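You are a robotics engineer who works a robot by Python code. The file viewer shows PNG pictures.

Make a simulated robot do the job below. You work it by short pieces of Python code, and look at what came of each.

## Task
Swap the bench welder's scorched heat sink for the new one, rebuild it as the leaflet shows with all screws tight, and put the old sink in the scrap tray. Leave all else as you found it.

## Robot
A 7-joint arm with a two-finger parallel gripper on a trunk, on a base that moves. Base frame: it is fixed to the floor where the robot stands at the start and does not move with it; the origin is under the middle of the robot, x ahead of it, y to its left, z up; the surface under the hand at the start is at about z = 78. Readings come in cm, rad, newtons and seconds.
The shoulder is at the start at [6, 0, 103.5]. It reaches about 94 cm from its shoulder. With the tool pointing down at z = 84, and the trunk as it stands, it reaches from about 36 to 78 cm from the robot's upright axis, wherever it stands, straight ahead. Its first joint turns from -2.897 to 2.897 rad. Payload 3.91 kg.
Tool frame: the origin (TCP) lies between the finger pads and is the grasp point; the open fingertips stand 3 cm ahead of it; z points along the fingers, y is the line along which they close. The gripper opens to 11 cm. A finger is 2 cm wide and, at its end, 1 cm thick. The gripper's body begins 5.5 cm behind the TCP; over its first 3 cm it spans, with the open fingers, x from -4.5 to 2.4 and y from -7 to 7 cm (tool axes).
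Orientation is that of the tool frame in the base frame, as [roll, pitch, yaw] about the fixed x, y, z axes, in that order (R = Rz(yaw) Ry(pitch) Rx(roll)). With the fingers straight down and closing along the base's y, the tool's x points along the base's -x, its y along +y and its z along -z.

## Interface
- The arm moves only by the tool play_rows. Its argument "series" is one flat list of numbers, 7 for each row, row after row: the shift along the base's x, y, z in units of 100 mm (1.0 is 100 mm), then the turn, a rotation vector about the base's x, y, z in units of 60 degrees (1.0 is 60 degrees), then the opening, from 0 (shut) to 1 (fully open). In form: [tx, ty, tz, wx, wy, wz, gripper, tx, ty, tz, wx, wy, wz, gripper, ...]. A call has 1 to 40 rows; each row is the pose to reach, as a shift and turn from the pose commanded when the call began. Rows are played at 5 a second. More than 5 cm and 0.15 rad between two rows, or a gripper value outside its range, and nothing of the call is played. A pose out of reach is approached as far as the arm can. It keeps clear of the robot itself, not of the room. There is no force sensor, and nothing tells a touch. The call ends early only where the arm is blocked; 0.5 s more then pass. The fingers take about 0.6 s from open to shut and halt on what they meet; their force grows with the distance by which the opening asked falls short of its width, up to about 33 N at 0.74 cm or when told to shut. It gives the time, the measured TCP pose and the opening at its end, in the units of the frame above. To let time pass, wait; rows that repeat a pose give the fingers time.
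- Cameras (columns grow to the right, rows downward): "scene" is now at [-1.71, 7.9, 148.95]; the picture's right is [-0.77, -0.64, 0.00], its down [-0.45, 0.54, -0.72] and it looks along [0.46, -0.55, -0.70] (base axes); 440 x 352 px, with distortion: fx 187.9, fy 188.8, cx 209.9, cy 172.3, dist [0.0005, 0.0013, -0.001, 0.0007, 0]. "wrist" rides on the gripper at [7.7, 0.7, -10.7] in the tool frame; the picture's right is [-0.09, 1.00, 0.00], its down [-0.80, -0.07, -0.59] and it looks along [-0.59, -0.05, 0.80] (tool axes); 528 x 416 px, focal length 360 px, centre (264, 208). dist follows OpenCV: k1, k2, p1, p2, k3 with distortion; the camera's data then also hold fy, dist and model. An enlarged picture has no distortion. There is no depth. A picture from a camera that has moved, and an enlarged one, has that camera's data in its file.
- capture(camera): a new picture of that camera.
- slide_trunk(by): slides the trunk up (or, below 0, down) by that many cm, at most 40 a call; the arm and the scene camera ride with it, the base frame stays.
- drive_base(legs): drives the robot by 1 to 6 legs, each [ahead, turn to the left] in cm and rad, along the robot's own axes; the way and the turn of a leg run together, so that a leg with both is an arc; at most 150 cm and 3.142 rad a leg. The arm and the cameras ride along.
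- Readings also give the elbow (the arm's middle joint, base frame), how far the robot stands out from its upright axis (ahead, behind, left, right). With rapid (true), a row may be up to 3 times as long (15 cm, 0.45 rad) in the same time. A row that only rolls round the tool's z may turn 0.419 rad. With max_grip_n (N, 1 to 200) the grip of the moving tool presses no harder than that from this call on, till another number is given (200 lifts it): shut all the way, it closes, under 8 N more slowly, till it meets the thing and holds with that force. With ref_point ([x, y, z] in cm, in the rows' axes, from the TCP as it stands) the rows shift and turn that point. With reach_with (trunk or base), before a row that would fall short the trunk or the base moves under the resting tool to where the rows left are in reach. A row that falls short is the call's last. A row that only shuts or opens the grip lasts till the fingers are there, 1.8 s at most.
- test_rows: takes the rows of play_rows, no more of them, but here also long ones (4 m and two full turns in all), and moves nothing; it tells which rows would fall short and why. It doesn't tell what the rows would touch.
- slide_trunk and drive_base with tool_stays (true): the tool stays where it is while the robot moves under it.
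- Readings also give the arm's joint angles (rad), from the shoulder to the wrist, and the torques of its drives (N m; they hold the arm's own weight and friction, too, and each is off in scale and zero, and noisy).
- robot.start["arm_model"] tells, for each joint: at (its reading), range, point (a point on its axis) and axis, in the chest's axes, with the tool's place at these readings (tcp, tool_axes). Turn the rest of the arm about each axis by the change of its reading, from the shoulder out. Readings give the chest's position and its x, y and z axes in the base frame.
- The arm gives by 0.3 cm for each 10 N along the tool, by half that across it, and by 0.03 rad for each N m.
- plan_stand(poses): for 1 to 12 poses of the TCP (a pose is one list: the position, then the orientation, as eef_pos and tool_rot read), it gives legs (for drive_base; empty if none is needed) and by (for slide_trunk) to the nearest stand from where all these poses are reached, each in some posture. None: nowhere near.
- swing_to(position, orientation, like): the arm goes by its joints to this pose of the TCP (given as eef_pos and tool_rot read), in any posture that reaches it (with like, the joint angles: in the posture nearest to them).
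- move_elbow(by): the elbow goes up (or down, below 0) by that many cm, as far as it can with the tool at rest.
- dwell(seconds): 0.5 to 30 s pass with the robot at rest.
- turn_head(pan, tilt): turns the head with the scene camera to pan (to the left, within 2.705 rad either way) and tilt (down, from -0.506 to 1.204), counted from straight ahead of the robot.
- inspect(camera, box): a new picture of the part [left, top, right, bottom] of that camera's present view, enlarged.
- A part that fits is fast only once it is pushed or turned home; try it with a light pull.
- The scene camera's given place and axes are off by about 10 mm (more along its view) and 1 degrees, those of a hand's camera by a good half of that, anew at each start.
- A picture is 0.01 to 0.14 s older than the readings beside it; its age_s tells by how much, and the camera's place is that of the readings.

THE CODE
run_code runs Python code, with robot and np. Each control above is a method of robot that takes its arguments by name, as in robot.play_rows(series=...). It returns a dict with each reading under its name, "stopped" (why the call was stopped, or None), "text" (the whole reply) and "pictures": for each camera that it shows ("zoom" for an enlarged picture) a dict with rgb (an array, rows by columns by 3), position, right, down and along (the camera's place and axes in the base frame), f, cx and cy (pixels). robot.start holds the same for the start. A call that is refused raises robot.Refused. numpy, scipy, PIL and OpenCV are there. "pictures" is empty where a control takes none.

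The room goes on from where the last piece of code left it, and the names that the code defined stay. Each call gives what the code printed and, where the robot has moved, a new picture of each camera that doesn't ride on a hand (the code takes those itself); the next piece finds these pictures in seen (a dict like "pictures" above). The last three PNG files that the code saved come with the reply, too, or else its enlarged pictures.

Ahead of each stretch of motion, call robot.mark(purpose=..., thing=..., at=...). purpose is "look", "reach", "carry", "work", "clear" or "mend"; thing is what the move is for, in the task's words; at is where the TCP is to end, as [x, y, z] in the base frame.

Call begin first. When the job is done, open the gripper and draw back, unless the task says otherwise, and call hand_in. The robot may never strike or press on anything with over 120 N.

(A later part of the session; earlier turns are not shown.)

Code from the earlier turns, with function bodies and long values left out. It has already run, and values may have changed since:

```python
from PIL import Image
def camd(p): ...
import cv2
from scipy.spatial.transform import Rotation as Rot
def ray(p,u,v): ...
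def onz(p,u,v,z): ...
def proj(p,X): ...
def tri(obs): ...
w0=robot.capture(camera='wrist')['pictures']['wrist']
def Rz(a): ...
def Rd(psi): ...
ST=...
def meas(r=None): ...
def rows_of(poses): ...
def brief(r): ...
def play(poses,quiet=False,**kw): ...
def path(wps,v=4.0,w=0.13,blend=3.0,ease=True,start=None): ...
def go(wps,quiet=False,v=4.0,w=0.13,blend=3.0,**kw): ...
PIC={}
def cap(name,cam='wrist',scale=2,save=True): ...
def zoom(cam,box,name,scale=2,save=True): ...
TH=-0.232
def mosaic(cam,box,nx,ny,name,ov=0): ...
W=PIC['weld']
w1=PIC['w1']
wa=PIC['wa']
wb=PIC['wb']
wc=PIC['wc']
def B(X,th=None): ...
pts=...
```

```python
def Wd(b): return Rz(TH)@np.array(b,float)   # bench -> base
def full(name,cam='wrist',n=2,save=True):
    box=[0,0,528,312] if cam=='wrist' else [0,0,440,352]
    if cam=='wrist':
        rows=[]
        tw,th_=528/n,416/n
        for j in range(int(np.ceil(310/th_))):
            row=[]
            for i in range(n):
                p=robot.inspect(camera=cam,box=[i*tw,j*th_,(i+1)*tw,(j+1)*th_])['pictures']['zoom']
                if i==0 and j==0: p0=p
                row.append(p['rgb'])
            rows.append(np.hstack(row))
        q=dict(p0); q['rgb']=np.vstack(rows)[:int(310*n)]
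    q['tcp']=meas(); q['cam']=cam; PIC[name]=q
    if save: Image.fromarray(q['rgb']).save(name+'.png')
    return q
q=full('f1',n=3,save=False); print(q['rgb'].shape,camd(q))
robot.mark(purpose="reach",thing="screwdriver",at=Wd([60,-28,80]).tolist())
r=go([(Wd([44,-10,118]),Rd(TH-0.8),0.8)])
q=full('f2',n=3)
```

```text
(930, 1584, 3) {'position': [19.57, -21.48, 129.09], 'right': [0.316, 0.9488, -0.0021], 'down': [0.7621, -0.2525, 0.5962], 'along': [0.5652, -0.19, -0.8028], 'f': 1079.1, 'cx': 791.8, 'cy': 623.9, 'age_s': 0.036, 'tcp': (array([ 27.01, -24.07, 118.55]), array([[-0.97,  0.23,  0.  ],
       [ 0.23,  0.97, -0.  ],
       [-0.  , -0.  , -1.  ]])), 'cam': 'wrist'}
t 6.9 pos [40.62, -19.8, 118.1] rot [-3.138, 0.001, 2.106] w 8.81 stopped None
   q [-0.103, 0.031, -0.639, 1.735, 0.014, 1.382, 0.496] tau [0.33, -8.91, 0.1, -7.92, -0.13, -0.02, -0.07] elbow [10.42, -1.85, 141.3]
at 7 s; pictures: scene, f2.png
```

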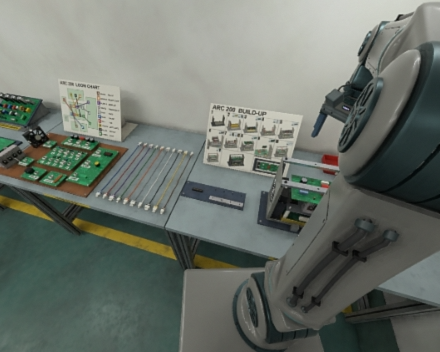

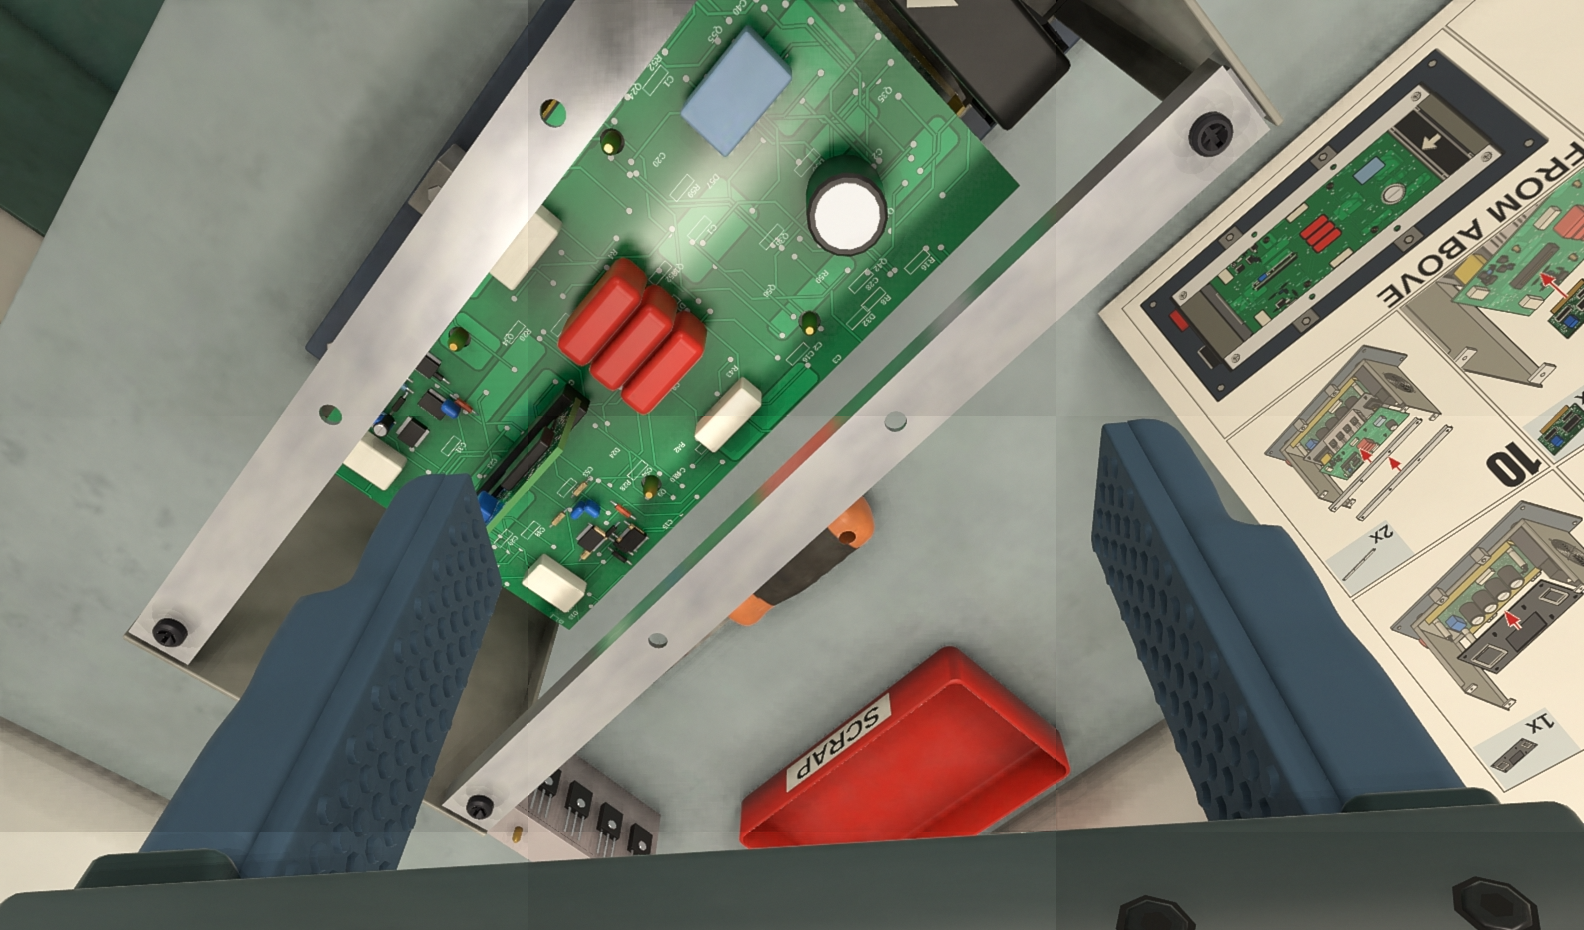

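```python
r=go([(Wd([59,-12,111]),Rd(TH-np.pi/2),0.6)])
q=full('f3',n=3)
Image.fromarray(PIC['f1']['rgb']).save('f1.png')
```

```text
t 9.2 pos [54.67, -25.39, 110.95] rot [-3.14, 0.001, 1.336] w 6.61 stopped None
   q [0.009, 0.539, -0.737, 1.356, 0.356, 1.382, 1.065] tau [0.5, -17.37, -2.77, -7.87, -0.1, 0.12, -0.06] elbow [27.79, -2.75, 134.52]
at 9 s; pictures: scene, f3.png, f1.png
```

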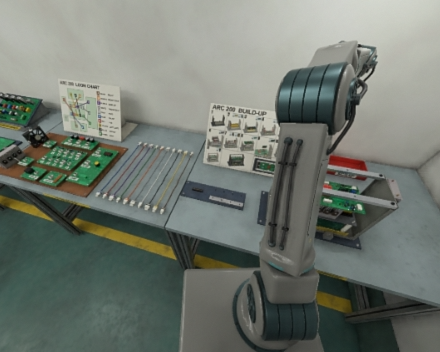

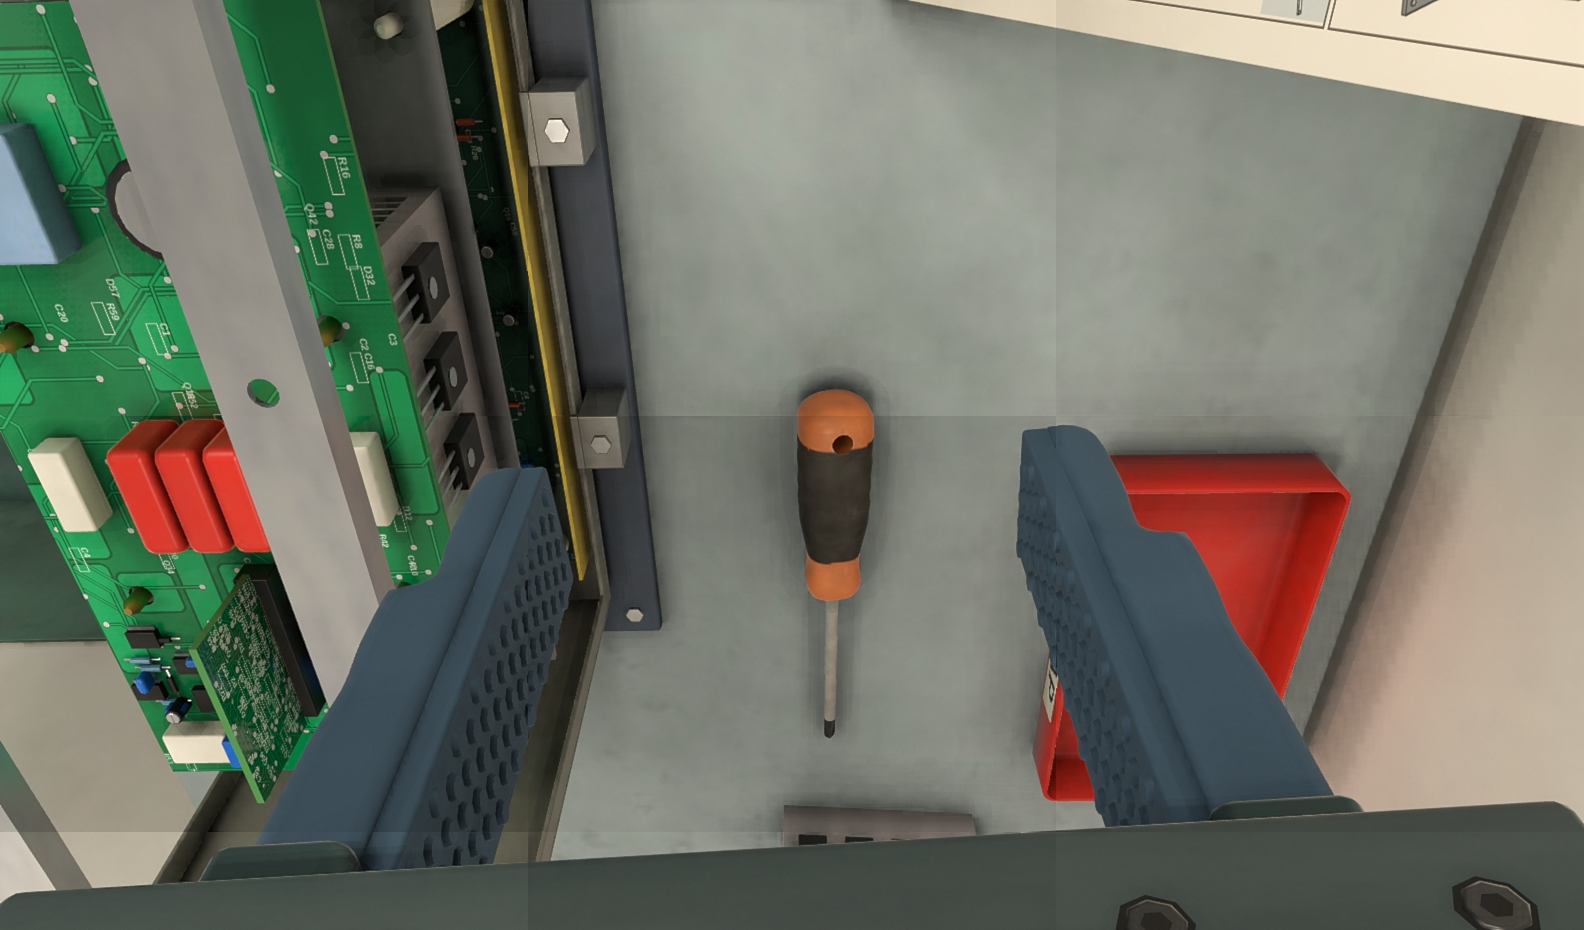

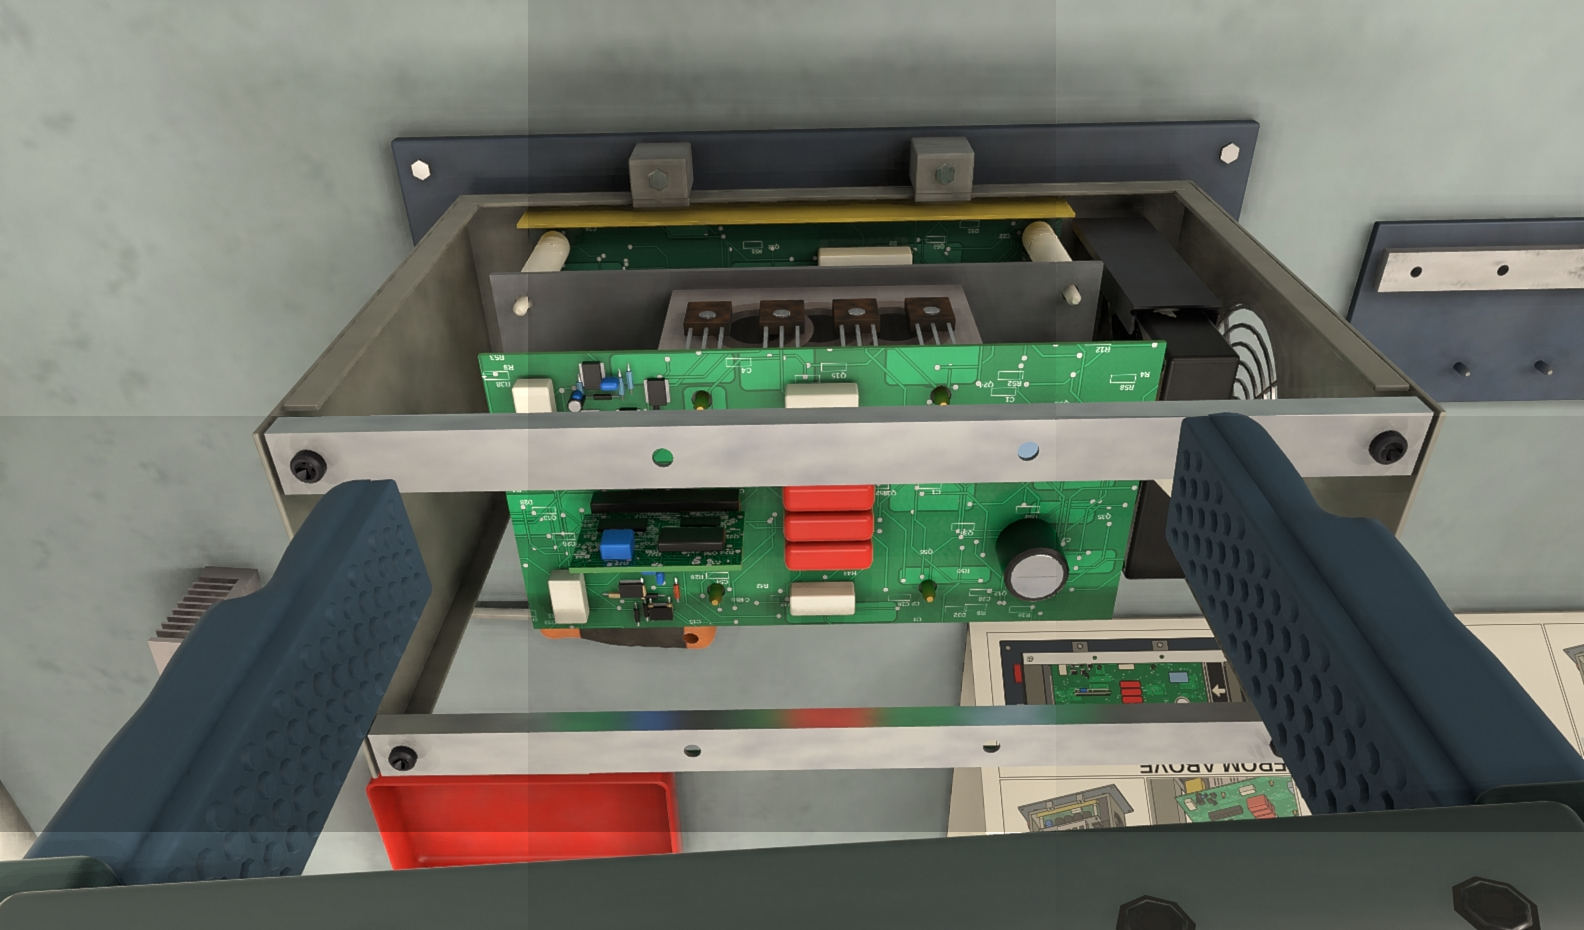

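```python
f1,f2,f3=PIC['f1'],PIC['f2'],PIC['f3']
def crops(items,name,half=30,k=5,cols=6):
    tiles=[]
    for p,u,v in items:
        im=p['rgb']; u=int(round(u)); v=int(round(v))
        pad=cv2.copyMakeBorder(im,half,half,half,half,cv2.BORDER_CONSTANT)
        c=cv2.resize(pad[v:v+2*half,u:u+2*half],None,fx=k,fy=k,interpolation=cv2.INTER_CUBIC).copy()
        m=half*k
        for d in range(-half,half+1,10):
            cv2.line(c,(m+d*k,0),(m+d*k,6),(255,255,0),1); cv2.line(c,(0,m+d*k),(6,m+d*k),(255,255,0),1)
        for a,b in (((m-14,m),(m-4,m)),((m+4,m),(m+14,m)),((m,m-14),(m,m-4)),((m,m+4),(m,m+14))): cv2.line(c,a,b,(255,0,255),1)
        cv2.putText(c,f"{u},{v}",(10,22),0,0.5,(0,255,255),1)
        tiles.append(c)
    while len(tiles)%cols: tiles.append(np.zeros_like(tiles[0]))
    Image.fromarray(np.vstack([np.hstack(tiles[i:i+cols]) for i in range(0,len(tiles),cols)])).save(name+'.png')
for f,w in ((f1,11.0),(f2,8.81),(f3,6.61)):
    p,R=f['tcp']
    print([np.round(proj(f,p+R@np.array([x,s*w/2,3])),0).tolist() for s in(-1,1) for x in (1,-1)])
    print('cam in tool',R.T@(f['position']-p), R.T@f['right'],R.T@f['down'],R.T@f['along'])
crops([(f1,387,480),(f1,431,588),(f1,1183,420),(f1,1167,530),(f2,468,474),(f2,503,581),(f2,1102,424),(f2,1092,537),(f3,544,468),(f3,573,576),(f3,1022,431),(f3,1017,544)],'c',half=40,k=4,cols=4)
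```

```text
[[392.0, 472.0], [433.0, 588.0], [1182.0, 408.0], [1164.0, 533.0]]
cam in tool [  7.83   0.78 -10.55] [-0.09  1.   -0.  ] [-0.8  -0.07 -0.6 ] [-0.59 -0.05  0.8 ]
[[495.0, 462.0], [528.0, 577.0], [1120.0, 412.0], [1107.0, 535.0]]
cam in tool [  7.91   0.44 -10.76] [-0.09  1.   -0.  ] [-0.8  -0.07 -0.6 ] [-0.59 -0.05  0.8 ]
[[549.0, 448.0], [578.0, 565.0], [1019.0, 411.0], [1014.0, 534.0]]
cam in tool [  7.79   0.74 -10.78] [-0.09  1.    0.  ] [-0.8  -0.07 -0.6 ] [-0.59 -0.05  0.8 ]
at 9 s; pictures: c.png
```

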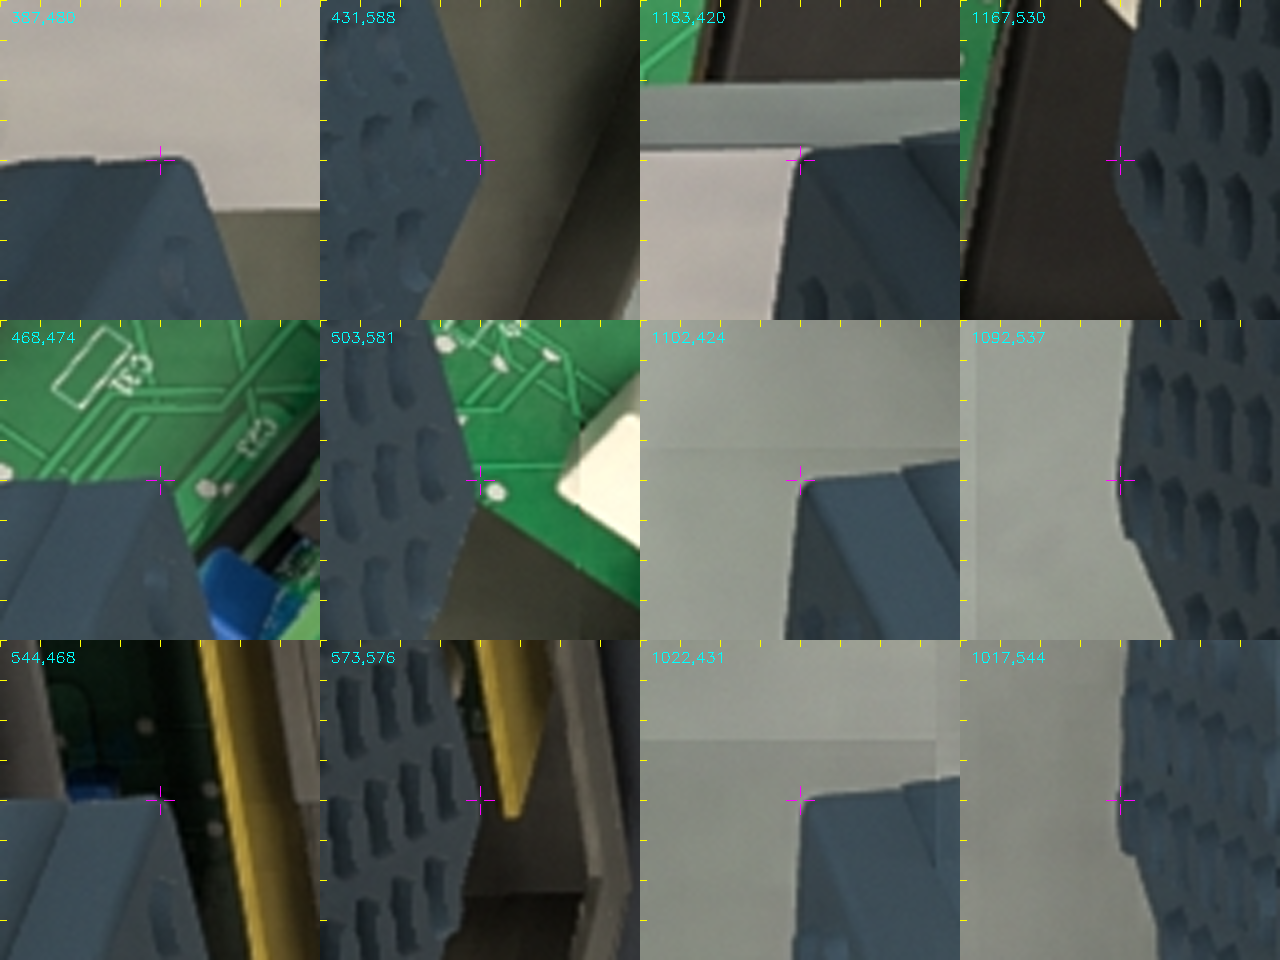

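```python
cmds={'w0':(np.array([32.53,15.92,118.37]),Rd(0)),'f1':(np.array([27,-24,118.4]),Rd(TH)),'f2':(Wd([44,-10,118]),Rd(TH-0.8)),'f3':(Wd([59,-12,111]),Rd(TH-np.pi/2))}
np.set_printoptions(precision=3)
for k,(p,R) in cmds.items():
    f=PIC[k]; f['cmd']=(p,R)
    Rc=np.array([f['right'],f['down'],f['along']]).T
    print(k,'cam in cmd tool',R.T@(f['position']-p),'world resid',f['position']-p-R@np.array([7.75,0.7,-10.7]),'rot',Rot.from_matrix(R.T@Rc).as_rotvec(), 'reading-cmd',(f['tcp'][0]-p) if 'tcp' in f else None)
for k in ('s1',): print(camd(PIC[k]))
print(camd(seen['scene'])); print(ST['last']['text'])
```

```text
w0 cam in cmd tool [  7.83   0.65 -10.69] world resid [-0.08 -0.05 -0.01] rot [-0.48  -0.526  1.596] reading-cmd None
f1 cam in cmd tool [  7.81    0.744 -10.69 ] world resid [-0.049  0.057 -0.01 ] rot [-0.481 -0.53   1.597] reading-cmd [ 0.01 -0.07  0.15]
f2 cam in cmd tool [  7.914   0.616 -10.85 ] world resid [-0.156  0.098  0.15 ] rot [-0.48  -0.531  1.598] reading-cmd [0.098 0.049 0.1  ]
f3 cam in cmd tool [  7.658   0.821 -10.72 ] world resid [ 0.097 -0.117  0.02 ] rot [-0.482 -0.53   1.596] reading-cmd [ 0.01  -0.146 -0.05 ]
{'position': [1.12, 15.01, 148.28], 'right': [0.0003, -1.0, 0.0001], 'down': [-0.752, -0.0003, -0.6591], 'along': [0.6591, 0.0002, -0.752], 'f': 187.9, 'cx': 209.9, 'cy': 172.3, 'fy': 188.8, 'dist': [0.0005, 0.0013, -0.001, 0.0007, 0.0], 'model': 'radial', 'age_s': 0.04}
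{'position': [1.2, 15.0, 148.22], 'right': [0.0004, -1.0, 0.0], 'down': [-0.7524, -0.0003, -0.6587], 'along': [0.6587, 0.0002, -0.7524], 'f': 187.9, 'cx': 209.9, 'cy': 172.3, 'fy': 188.8, 'dist': [0.0005, 0.0013, -0.001, 0.0007, 0.0], 'model': 'radial', 'age_s': 0.035}
clock: 9.2
eef_pos: [54.67, -25.39, 110.95]
tool_rot: [-3.14, 0.001, 1.336]
gripper_width: 6.61
joint angles: [0.009, 0.539, -0.737, 1.356, 0.356, 1.382, 1.065]
joint torques: [0.5, -17.37, -2.77, -7.87, -0.1, 0.12, -0.06]
elbow: [27.79, -2.75, 134.52]
joints allow a turn about the tool's z of: [2.269, -4.363]
trunk travel left (down, up): [-48.0, 13.0]
robot x, y, heading: [-0.08, 0.22, -0.005]
stands out: [60.7, 25.0, 25.8, 30.9]
chest position: [-0.09, -0.16, 103.57]
chest axes: [[1.0, 0.0, -0.0003], [0.0, 1.0, 0.0], [0.0003, 0.0, 1.0]]
head pan, tilt: [0.0, 0.852]
at 9 s; pictures: none, as the robot has not moved
```

```python
from scipy.optimize import least_squares
CAM_T0=np.array([7.75,0.70,-10.72]); CAM_R0=Rot.from_rotvec([-0.481,-0.5295,1.597]).as_matrix()
def tcp_est(f):
    """best estimate of true TCP pose for a wrist picture"""
    Rc=np.array([f['right'],f['down'],f['along']]).T
    Rt=Rot.from_matrix(Rc@CAM_R0.T).as_matrix(); ps=[f['position']-Rt@CAM_T0]; Rs=[Rt]; ws=[1]
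    if 'tcp' in f: ps.append(f['tcp'][0]); Rs.append(f['tcp'][1]); ws.append(1)
    if f.get('cmd') is not None and not f.get('loaded'): ps.append(f['cmd'][0]); Rs.append(f['cmd'][1]); ws.append(1.5)
    return np.average(ps,axis=0,weights=ws), Rot.from_matrix(np.array(Rs)).mean(weights=ws).as_matrix()
w0['cam']='wrist'; W['cam']='scene'; PIC['hold']['cam']='scene'; PIC['leaf']['cam']='scene'; PIC['right']['cam']='scene'
OBS={
'holeN1':[('f1',1028,451),('f2',553,113),('weld',501,430)],
'holeN2':[('f1',662,457),('f2',330,414),('weld',766,484)],
'holeF1':[('f1',991,745),('f2',895,421),('f3',263,393),('weld',479,249)],
'holeF2':[('f1',692,750),('f2',657,640)],
'scrNR':[('f1',305,470),('f2',167,636),('weld',1049,533)],
'scrNL':[('f1',1391,450),('weld',260,376)],
'scrFR':[('f1',402,761),('f2',478,810),('weld',964,327)],
'scrFL':[('f2',1214,135),('weld',266,204)],
'brdNR':[('f1',478,354),('weld',845,611),('f3',172,771)],
'brdNL':[('f1',1166,341),('weld',304,500)],
'brdFR':[('f1',534,628),('f2',569,629),('weld',787,415)],
'brdFL':[('f2',1020,185),('weld',304,325)],
'cap':[('f1',1036,577),('f2',847,215),('weld',397,364)],
'sdhole':[('f1',692,638),('f2',847,538),('f3',843,443)],
'boltNL':[('f1',1230,153),('weld',78,664),('w0',97,69)],
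'boltFL':[('weld',101,458),('w0',102.5,162)],
'boltNR':[('f1',420,170),('weld',789,839)],
'clampL':[('f1',945,175),('weld',335,700)],
'clampR':[('f1',658,180),('weld',585,761)],
'h1':[('f1',1416,271),('w0',167.3,121),('hold',848/2.5,416/2.5)],
'h2':[('f1',1503,269),('w0',194.5,126.3),('hold',738/2.5,391/2.5)],
'h3':[('w0',221.6,131.7),('hold',630/2.5,365/2.5)],
'h4':[('w0',248,137),('hold',523/2.5,340/2.5)],
'hb1':[('w0',336,148.3),('hold',164/2.5,282/2.5)],
'hb2':[('w0',323.5,183),('hold',226/2.5,151/2.5)],
'cardTR':[('f1',570,571),('f3',261,802),('weld',797,439)],
'cardTL':[('f1',742,568),('f2',587,402),('f3',192,651),('weld',662,413)],
'deckNR':[('f1',489,274),('weld',780,701)],
'deckNL':[('f1',1103,262),('weld',266,586)],
}
FING=[('f1',11.0,[(395,478),(432,587),(1182,417),(1166,537)]),('f2',8.81,[(470,473),(503,582),(1102,423),(1091,542)]),('f3',6.61,[(546,466),(574,578),(1021,429),(1016,549)])]
LEVEL=[['holeN1','holeN2','holeF1','holeF2'],['scrNR','scrNL','scrFR','scrFL'],['brdNR','brdNL','brdFR','brdFL'],['boltNL','boltFL','boltNR'],['h1','h2','h3','h4'],['hb1','hb2'],['cardTR','cardTL'],['clampL','clampR']]
CAL={'t':CAM_T0.copy(),'R':CAM_R0.copy(),'st':np.zeros(3),'sR':np.eye(3),'view':{},'X':{}}
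SC0=np.array([1.16,15.01,148.25])
def mk(f,pos,Rc):
    q={k:f[k] for k in('f','cx','cy')}; q['fy']=f.get('fy',f['f']); q.update(position=pos,right=Rc[:,0],down=Rc[:,1],along=Rc[:,2],rgb=f['rgb']); return q
def cal(name):
    f=PIC[name]
    if f.get('cam')=='scene':
        Rc=np.array([f['right'],f['down'],f['along']]).T
        return mk(f,f['position']+Rc@CAL['st'],Rc@CAL['sR'])
    p,R=CAL['view'].get(f.get('same',name)) or tcp_est(f)
    return mk(f,p+R@CAL['t'],R@CAL['R'])
def BA(verbose=True):
    names=list(OBS); views=sorted({PIC[o[0]].get('same',o[0]) for v in OBS.values() for o in v if PIC[o[0]]['cam']=='wrist'})
    base={v:tcp_est(PIC[v]) for v in views}
    X0=[CAL['X'][n] if n in CAL['X'] else tri([(cal(a),u,v) for a,u,v,*_ in OBS[n]])[0] for n in names]
    x0=np.concatenate([np.zeros(13+6*len(views)),np.ravel(X0)])
    byv={}
    for i,n in enumerate(names):
        for o in OBS[n]: byv.setdefault(o[0],[]).append((i,o[1],o[2],o[3] if len(o)>3 else 1.0))
    byv={k:np.array(v) for k,v in byv.items()}
    def setx(x):
        CAL['t']=CAM_T0+x[0:3]; CAL['R']=CAM_R0@Rot.from_rotvec(x[3:6]).as_matrix(); CAL['st']=x[6:9].copy(); CAL['sR']=Rot.from_rotvec(x[9:12]).as_matrix()
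        for i,v in enumerate(views):
            d=x[13+6*i:19+6*i]; CAL['view'][v]=(base[v][0]+d[:3],Rot.from_rotvec(d[3:]).as_matrix()@base[v][1])
        return x[13+6*len(views):].reshape(-1,3)
    def res(x):
        X=setx(x); r=[x[0:3]/0.5,x[3:6]/0.01,x[6:9]/1.0,x[9:12]/0.017,[x[12]/0.1]]
        for i in range(len(views)): d=x[13+6*i:19+6*i]; r+=[d[:3]/0.05,d[3:]/0.0015]
        for k,a in byv.items():
            r.append(((proj(cal(k),X[a[:,0].astype(int)])-a[:,1:3])/(a[:,3:4]*(0.6 if PIC[k]['f']<500 else 1.2))).ravel())
        for k,w,uv in FING:
            q=mk(PIC[k],CAL['t'],CAL['R']); h=0.95+x[12]
            r.append(((proj(q,[[xx,s*w/2,3] for s in(-1,1) for xx in(h,-h)])-np.array(uv))/4).ravel())
        for g in LEVEL:
            z=X[[names.index(n) for n in g],2]; r.append((z-z.mean())/0.03)
        return np.concatenate(r)
    s=least_squares(res,x0,loss='soft_l1',f_scale=2.0,x_scale='jac'); X=setx(s.x); CAL['X'].update(zip(names,X))
    if verbose:
        sd=np.sqrt(np.diag(np.linalg.inv(s.jac.T@s.jac)))
        print('cost',s.cost,'n',len(s.fun)-len(s.x)); print('wrist',s.x[:6],'sd',sd[:6]); print('scene',s.x[6:12],'sd',sd[6:12],'fw',s.x[12])
        for i,v in enumerate(views): print(v,s.x[13+6*i:19+6*i])
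        for i,n in enumerate(names):
            if not n.startswith('_'): print(n,B(X[i]),'err',[round(float(np.linalg.norm(proj(cal(o[0]),X[i])-o[1:3])),1) for o in OBS[n]])
    return s
s=BA()
```

```text
cost 137.362570797783 n 110
wrist [ 0.17   0.006  0.231 -0.002  0.006 -0.001] sd [0.048 0.039 0.052 0.003 0.002 0.002]
scene [ 1.473 -0.269 -1.1    0.01   0.003  0.023] sd [0.206 0.213 0.162 0.003 0.003 0.002] fw 0.007069446355280483
f1 [-0.001 -0.006  0.01  -0.    -0.    -0.   ]
f2 [-0.015 -0.009  0.028  0.     0.001  0.   ]
f3 [ 0.007  0.027 -0.04   0.    -0.001 -0.   ]
w0 [ 0.01  -0.008 -0.002 -0.    -0.    -0.   ]
holeN1 [ 38.167 -11.18  102.537] err [0.6, 0.5, 0.4]
holeN2 [ 37.493 -21.14  102.531] err [0.3, 0.6, 0.4]
holeF1 [ 49.131 -11.902 102.51 ] err [1.0, 0.7, 0.5, 0.3]
holeF2 [ 48.447 -21.866 102.528] err [0.5, 0.5]
scrNR [ 36.876 -30.802 102.888] err [0.2, 0.5, 0.8]
scrNL [ 38.82   -1.472 102.876] err [1.0, 1.3]
scrFR [ 47.79  -31.494 102.892] err [1.4, 0.4, 2.5]
scrFL [ 49.781  -2.198 102.894] err [0.3, 0.9]
brdNR [ 36.983 -27.782  95.376] err [1.2, 3.0, 0.5]
brdNL [38.414 -5.45  95.367] err [0.6, 1.0]
brdFR [ 48.136 -28.531  95.372] err [0.1, 0.6, 0.5]
brdFL [49.615 -6.206 95.361] err [0.6, 1.7]
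cap [45.796 -9.656 97.529] err [2.2, 0.9, 1.7]
sdhole [ 60.198 -25.148  80.74 ] err [0.7, 1.4, 0.5]
boltNL [37.178  1.742 78.71 ] err [0.6, 0.4, 0.3]
boltFL [51.681  0.818 78.705] err [0.4, 0.2]
boltNR [ 34.827 -33.744  78.699] err [1.1, 1.5]
clampL [ 36.32  -10.997  81.451] err [0.1, 0.1]
clampR [ 35.484 -23.011  81.45 ] err [0.3, 0.3]
h1 [43.084 11.056 79.074] err [0.3, 0.2, 0.3]
h2 [43.328 15.035 79.077] err [0.2, 0.1, 0.4]
h3 [43.63  19.028 79.075] err [0.2, 0.5]
h4 [43.904 23.028 79.075] err [0.1, 0.3]
hb1 [43.839 36.693 78.948] err [0.1, 0.4]
hb2 [50.314 36.288 78.948] err [0.2, 0.5]
cardTR [ 42.782 -25.238  99.717] err [1.0, 0.2, 1.2]
cardTL [ 43.14  -19.677  99.725] err [0.7, 51.7, 2.6, 3.3]
deckNR [ 36.775 -29.047  87.929] err [1.2, 1.4]
deckNL [38.253 -5.792 87.993] err [0.4, 0.5]
at 9 s; pictures: none, as the robot has not moved
```

```python
OBS['cardTL']=[o for o in OBS['cardTL'] if o[0]!='f2']
s=BA(False); X=CAL['X']
d=(X['scrNL']-X['scrNR'])+(X['scrFL']-X['scrFR'])+(X['brdNL']-X['brdNR'])+(X['brdFL']-X['brdFR'])+(X['boltNL']-X['boltNR'])
TH=float(np.arctan2(d[1],d[0])-np.pi/2); ORG=(X['scrNL']+X['scrNR']+X['scrFL']+X['scrFR'])/4; ORG[2]=0
print(TH,ORG,CAL['t'])
def B(X): return (np.array(X,float)-ORG)@Rz(TH)
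def Wd(b): return np.array(b,float)@Rz(TH).T+ORG
np.set_printoptions(precision=2)
for n in X: print(n,B(X[n]))
c3=cal('f3');c2=cal('f2');c1=cal('f1');cW=cal('weld')
for n,a,z in [('butt',(836,390),79.9),('wideL',(797,425),79.5),('wideR',(874,425),79.5),('midL',(799,490),79.5),('midR',(870,490),79.5),('neckL',(806,560),79.4),('neckR',(860,560),79.4),('front',(833,600),79.3),('tip',(829,738),79.2),('tip',(829,738),78.3),('jigFR',(661,629),78.5),('clampF',(595,163),78.5),('sink bottom L',(785,806),78),('sink bottom R',(973,815),78),('tray NL bottom',(1315,455),78),('tray rim FL',(1349,493),81.5),('leaf corner',(895,0),78.3),('wall',(1420,430),78)]:
    print(n,B(onz(c3,*a,z)))
print('leaf corner',B(onz(c2,1098,314,78.3)))
print('tray',B(tri([(c2,1069,770),(c3,1349,494),(cW,541,179)])[0]))
print('newpin',B(tri([(c2,516,839),(cW,1086,470)])[0]),tri([(c2,516,839),(cW,1086,470)])[1])
p=zoom('wrist',[240,120,320,260],'sd',2)
p=zoom('wrist',[256,225,296,257],'sdtip',2)
```

```text
-0.2982127218682413 [ 38.366 -26.018   0.   ] [  7.924   0.717 -10.487]
holeN1 [ -5.49   4.97 102.53]
holeN2 [ -5.51  -5.02 102.53]
holeF1 [  5.49   4.97 102.52]
holeF2 [  5.47  -5.02 102.52]
scrNR [ -5.48 -14.71 102.88]
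scrNL [ -5.48  14.69 102.87]
scrFR [  5.46 -14.68 102.89]
scrFL [  5.5   14.7  102.89]
brdNR [ -5.59 -11.68  95.4 ]
brdNL [-5.63 10.69 95.39]
brdFR [  5.59 -11.69  95.39]
brdFL [ 5.59 10.69 95.38]
cap [ 2.02  6.99 97.52]
sdhole [17.39 -7.52 80.78]
boltNL [-7.33 17.78 78.72]
boltFL [ 7.2  17.81 78.71]
boltNR [ -7.33 -17.79  78.71]
clampL [-7.35  5.01 81.46]
clampR [-7.39 -7.03 81.46]
h1 [-2.05 27.46 79.07]
h2 [-2.07 31.45 79.07]
h3 [-2.03 35.45 79.07]
h4 [-2.02 39.46 79.07]
hb1 [-2.97 53.1  78.91]
hb2 [ 3.52 53.13 78.91]
cardTR [ 0.03 -8.76 99.75]
cardTL [ 0.   -3.25 99.77]
deckNR [ -5.7  -12.96  87.94]
deckNL [-5.76 10.34 87.99]
butt [17.12 -5.52 79.9 ]
wideL [15.48 -7.27 79.5 ]
wideR [18.76 -7.34 79.5 ]
midL [ 15.52 -10.43  79.5 ]
midR [ 18.67 -10.5   79.5 ]
neckL [ 15.78 -14.22  79.4 ]
neckR [ 18.3  -14.27  79.4 ]
front [ 17.05 -16.6   79.3 ]
tip [ 16.87 -25.65  79.2 ]
tip [ 16.9  -26.48  78.3 ]
jigFR [  8.52 -18.76  78.5 ]
clampF [ 8.06  3.21 78.5 ]
sink bottom L [ 14.38 -32.    78.  ]
sink bottom R [ 25.25 -32.98  78.  ]
tray NL bottom [38.77 -9.97 78.  ]
tray rim FL [38.83 -9.92 81.5 ]
leaf corner [19.17  8.31 78.3 ]
wall [43.09 -8.82 78.  ]
leaf corner [18.47  8.54 78.3 ]
tray [ 39.39 -10.35  80.48]
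newpin [ 15.74 -33.79  85.3 ] [np.float64(0.03174304999556774), np.float64(0.03174304999554987)]
at 9 s; pictures: sd.png, sdtip.png
```

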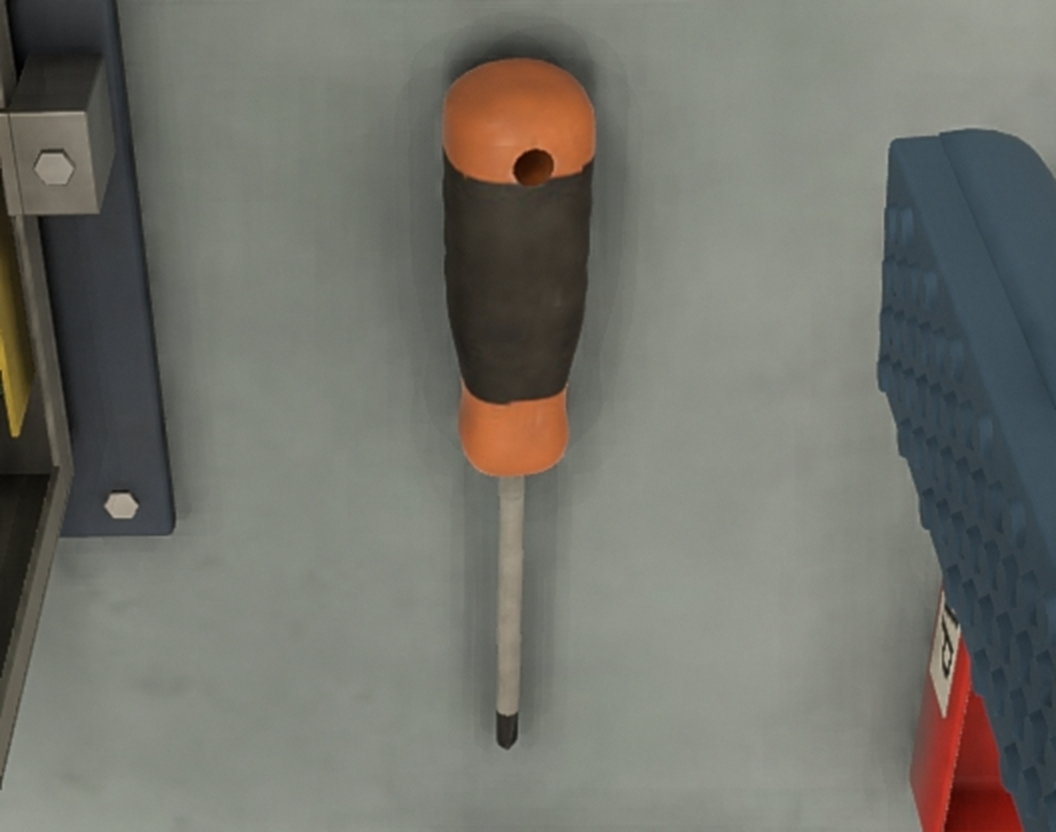

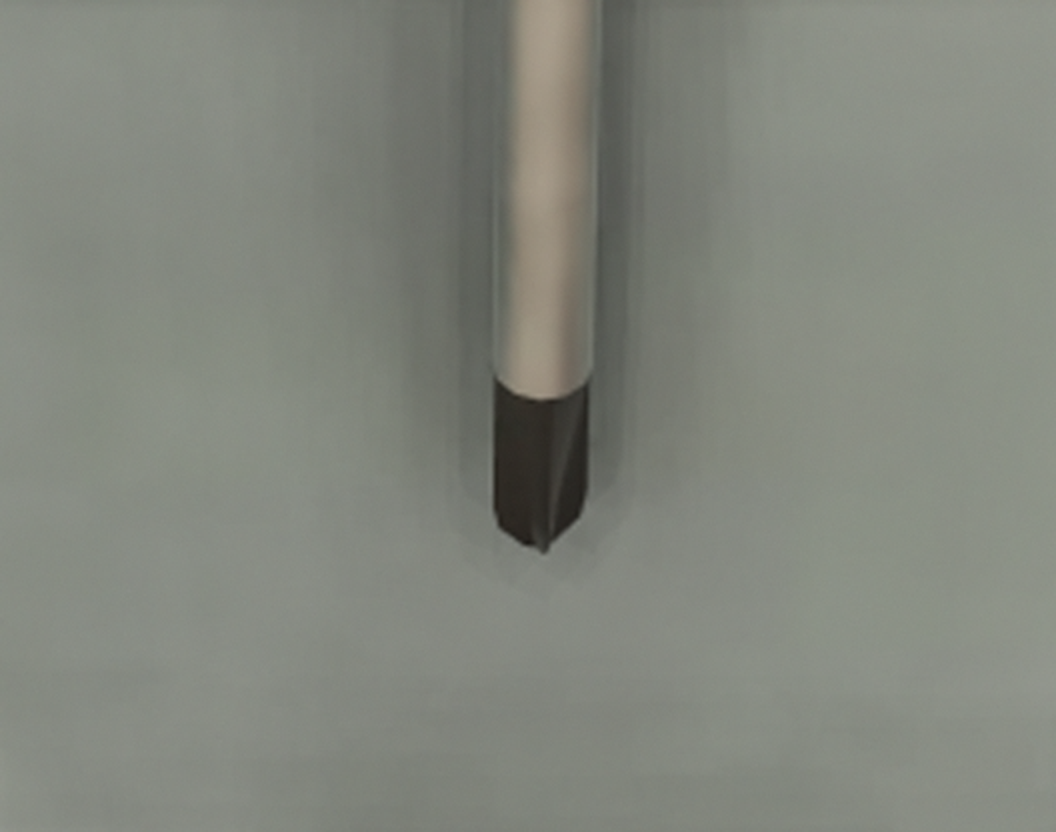

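```python
def eul(R): return Rot.from_matrix(R).as_euler('xyz').tolist()
def Rb(psi): return Rd(TH+psi)
print('robot axis in bench',B([0,0,0]),'shoulder',B([6,0,103.5]))
cs=cal('weld')
for n,a,z in [('front edge',(0,884),78),('front edge2',(140,926),78),('wall foot',(330,148),78),('wall foot r',(1190,290),78),('right edge',(1265,375),78),('right edge2',(1319,462),78),('newsink pin far',(1049,367),85.3),('ns top FR',(1066,364),84.5),('ns top NR',(1115,509),84.5),('ns top FL',(1009,354),84.5),('tray NL',(526,222),80.5),('tray FL',(545,178),80.5),('tray NR',(862,305),80.5),('tray FR',(832,226),80.5)]:
    print(n,B(onz(cs,*a,z)))
cl=cal('leaf')
for n,a in [('leaf BL',(62,778)),('leaf bottom',(900,947))]: print(n,B(onz(cl,*a,78.3)))
# leaflet top right corner: in the plane y = const of its right edge
o,d=ray(cl,1260,210); ob=B(o); db=d@Rz(TH); t=(8.5-ob[1])/db[1]; print('leaf TR',ob+t*db)
poses=[list(Wd(b))+eul(Rb(psi)) for b,psi in [([17.1,-9.7,81.2],-np.pi/2),([19.8,-34.3,85],0),([33,-19.5,85],-np.pi/2),([-5.5,14.7,105.6],0),([-5.5,-14.7,120],0),([-2,31.5,82.5],0),([-3,-1,95],-np.pi/2)]]
r=robot.plan_stand(poses=[[float(x) for x in p] for p in poses]); print(r['text'])
# table height by plane sweep between f2 and f3
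def rect(c,xr,yr,z,res=0.03):
    xs=np.arange(xr[1],xr[0],-res); ys=np.arange(yr[1],yr[0],-res)
    Y,Xx=np.meshgrid(ys,xs); P=Wd(np.stack([Xx,Y,np.full_like(Xx,z)],-1).reshape(-1,3))
    uv=proj(c,P).reshape(len(xs),len(ys),2).astype(np.float32)
    return cv2.remap(c['rgb'],uv[...,0]-0.5,uv[...,1]-0.5,cv2.INTER_CUBIC)
for z in np.arange(77.2,78.9,0.2):
    a=rect(c2,(21,27),(-8,3),z,0.05).mean(2); b=rect(c3,(21,27),(-8,3),z,0.05).mean(2)
    f=lambda a: cv2.GaussianBlur(a,(0,0),2)-cv2.GaussianBlur(a,(0,0),12)
    print(round(z,1),round(np.corrcoef(f(a).ravel(),f(b).ravel())[0,1],3),end='; ')
p=zoom('scene',[150,200,440,352],'base',2)
```

```text
robot axis in bench [-44.32  13.6    0.  ] shoulder [-38.58  15.36 103.5 ]
front edge [-20.15  20.19  78.  ]
front edge2 [-20.3   13.28  78.  ]
wall foot [41.83  3.59 78.  ]
wall foot r [ 42.02 -52.91  78.  ]
right edge [ 34.65 -54.51  78.  ]
right edge2 [ 27.5  -54.65  78.  ]
newsink pin far [ 23.58 -34.39  85.3 ]
ns top FR [ 25.  -36.2  84.5]
ns top NR [ 14.03 -35.17  84.5 ]
ns top FL [ 24.99 -33.21  84.5 ]
tray NL [34.19 -8.65 80.5 ]
tray FL [ 39.36 -10.42  80.5 ]
tray NR [ 31.69 -29.05  80.5 ]
tray FR [ 39.33 -28.95  80.5 ]
leaf BL [18.31 50.32 78.3 ]
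leaf bottom [18.11 14.27 78.3 ]
leaf TR [ 33.07   8.5  104.27]
legs: [[0.0, -1.571], [30.0, 0.0], [0.0, 1.571]]
by: 10.0
77.2 0.12; 77.4 0.131; 77.6 0.142; 77.8 0.129; 78.0 0.114; 78.2 0.106; 78.4 0.103; 78.6 0.097; 78.8 0.081;
at 9 s; pictures: scene, base.png
```

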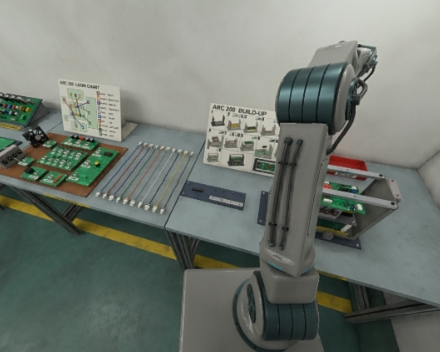

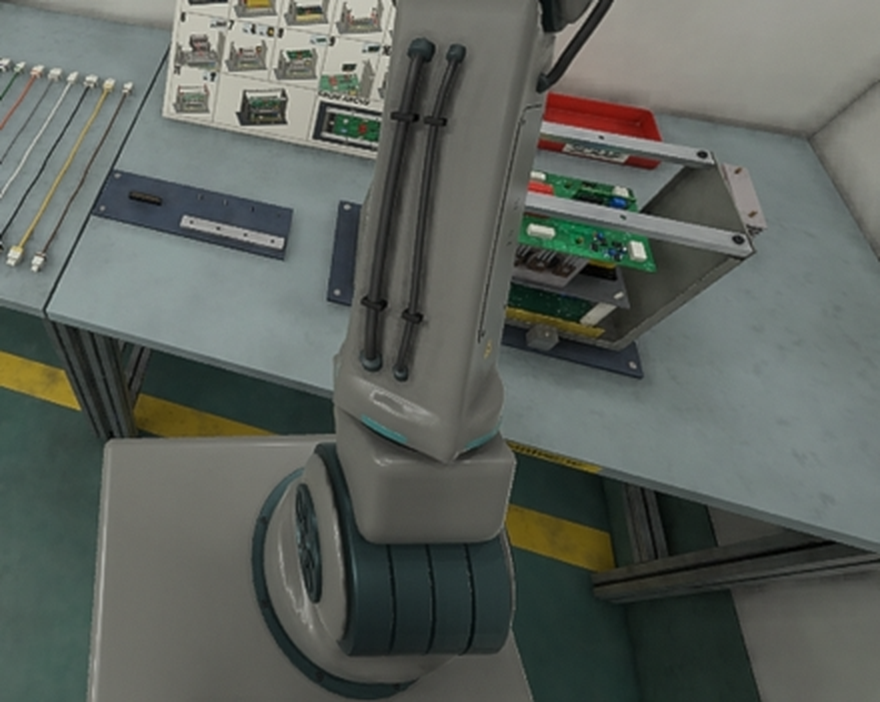

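```python
robot.mark(purpose="look",thing="floor behind the robot",at=[float(x) for x in ST['p']])
r=robot.turn_head(pan=-2.45,tilt=0.95); ST['last']=r
cap('back','scene')
```

```text
at 12 s; pictures: scene, back.png
```

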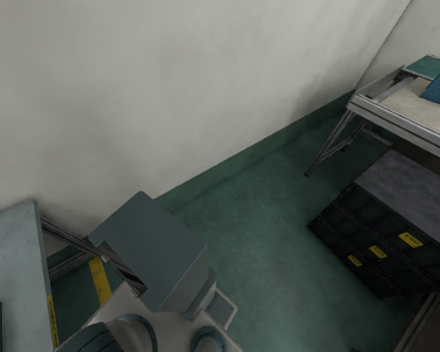

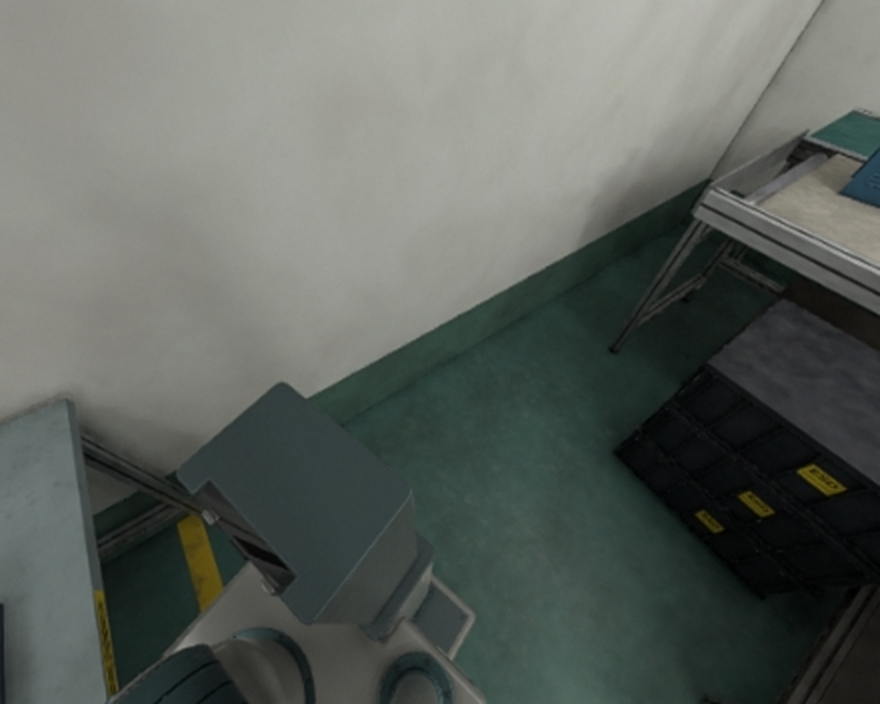

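```python
PIC['back']['cam']='scene'; cb=cal('back')
for n,a,z in [('crate corner',(614,453),0),('crate corner2',(765,597),0),('table leg',(612,352),0),('wall foot',(350,425),0),('wall foot',(600,275),0),('leg right',(785,700),0),('bench corner',(70,402),78),('bench edge',(105,690),78),('trunk rear',(475,615),87),('trunk rear2',(435,575),87),('trunk right',(250,563),87.6),('trunk right2',(160,645),87.6)]:
    P=onz(cb,a[0]/2,a[1]/2,z); print(n,P,B(P))
def sim(legs,x=-44.32,y=13.6,h=-TH-0.005):
    for d,t in legs:
        for i in range(50):
            x+=d/50*np.cos(h+t/100); y+=d/50*np.sin(h+t/100); h+=t/50
        print(round(x,1),round(y,1),round(h,3))
sim([(-24,1.1),(-3,-0.3),(0,-1.093),(20,0)])
print()
sim([(-27,1.0),(0,-1.45),(22,0.157)])
```

```text
crate corner [-104.76   37.4     0.  ] [-155.44   18.57    0.  ]
crate corner2 [-88.48  94.18   0.  ] [-156.56   77.62    0.  ]
table leg [-152.18   17.79    0.  ] [-195.01  -14.11    0.  ]
wall foot [-47.68 -54.89   0.  ] [-73.76 -52.88   0.  ]
wall foot [-199.12   -7.72    0.  ] [-232.38  -52.28    0.  ]
leg right [-64.58 103.51   0.  ] [-136.46   93.56    0.  ]
bench corner [  2.65 -70.54  78.  ] [-21.06 -53.05  78.  ]
bench edge [ 19.33 -19.2   78.  ] [-20.2    0.92  78.  ]
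trunk rear [-19.22  15.97  87.  ] [-67.38  23.22  87.  ]
trunk rear2 [-19.54   9.08  87.  ] [-65.67  16.54  87.  ]
trunk right [ -4.42 -12.31  87.6 ] [-44.93   0.54  87.6 ]
trunk right2 [  8.32 -13.82  87.6 ] [-32.31   2.84  87.6 ]
-59.5 -3.4 1.393
-60.5 -6.3 1.093
-60.5 -6.3 0.0
-40.5 -6.3 0.0

-62.5 -4.8 1.293
-62.5 -4.8 -0.157
-40.6 -6.6 0.0
at 12 s; pictures: none, as the robot has not moved
```

```python
robot.mark(purpose="reach",thing="screwdriver",at=[float(x) for x in Wd([17,0,113])])
r=robot.turn_head(pan=-0.2,tilt=0.98)
r=robot.slide_trunk(by=10); ST['last']=r; ST['p']=ST['p']+np.array([0,0,10.]); brief(r)
r=go([([56,6.5,119],Rd(-np.pi/2),0.55)])
r=robot.drive_base(legs=[[-27,1.0],[0,-1.45],[21,0.157]]); ST['last']=r; print(r['text'])
ST['p'],ST['R']=meas(r); print(B(ST['p']))
q=full('f4',n=3)
```

```text
t 16.1 pos [54.53, -25.48, 120.97] rot [-3.137, 0.002, 1.34] w 6.61 stopped None
   q [0.009, 0.538, -0.733, 1.36, 0.354, 1.379, 1.065] tau [0.12, -17.82, -3.22, -7.99, -0.11, 0.14, 0.04] elbow [27.68, -2.65, 144.51]
t 18.4 pos [55.87, 6.23, 119.03] rot [-3.14, 0.0, 1.57] w 6.11 stopped None
   q [-0.586, 0.391, -0.616, 1.588, 0.236, 1.241, 1.501] tau [-0.26, -14.73, -1.67, -7.5, 0.08, -0.03, 0.02] elbow [21.28, 7.83, 147.4]
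clock: 26.7
eef_pos: [51.93, -30.82, 119.07]
tool_rot: [-3.141, -0.002, 1.274]
gripper_width: 6.11
joint angles: [-0.585, 0.391, -0.614, 1.588, 0.237, 1.239, 1.499]
joint torques: [0.12, -15.28, -1.88, -7.97, 0.02, 0.0, -0.02]
elbow: [19.7, -19.49, 147.61]
trunk travel left (down, up): [-58.0, 3.0]
robot x, y, heading: [-3.45, -20.77, -0.297]
stands out: [61.5, 25.4, 25.8, 25.8]
chest position: [-3.27, -20.41, 113.52]
chest axes: [[0.9566, -0.2913, -0.0002], [0.2913, 0.9566, -0.0001], [0.0002, 0.0, 1.0]]
head pan, tilt: [-0.201, 0.977]
[ 14.38  -0.6  119.07]
at 27 s; pictures: scene, f4.png
```

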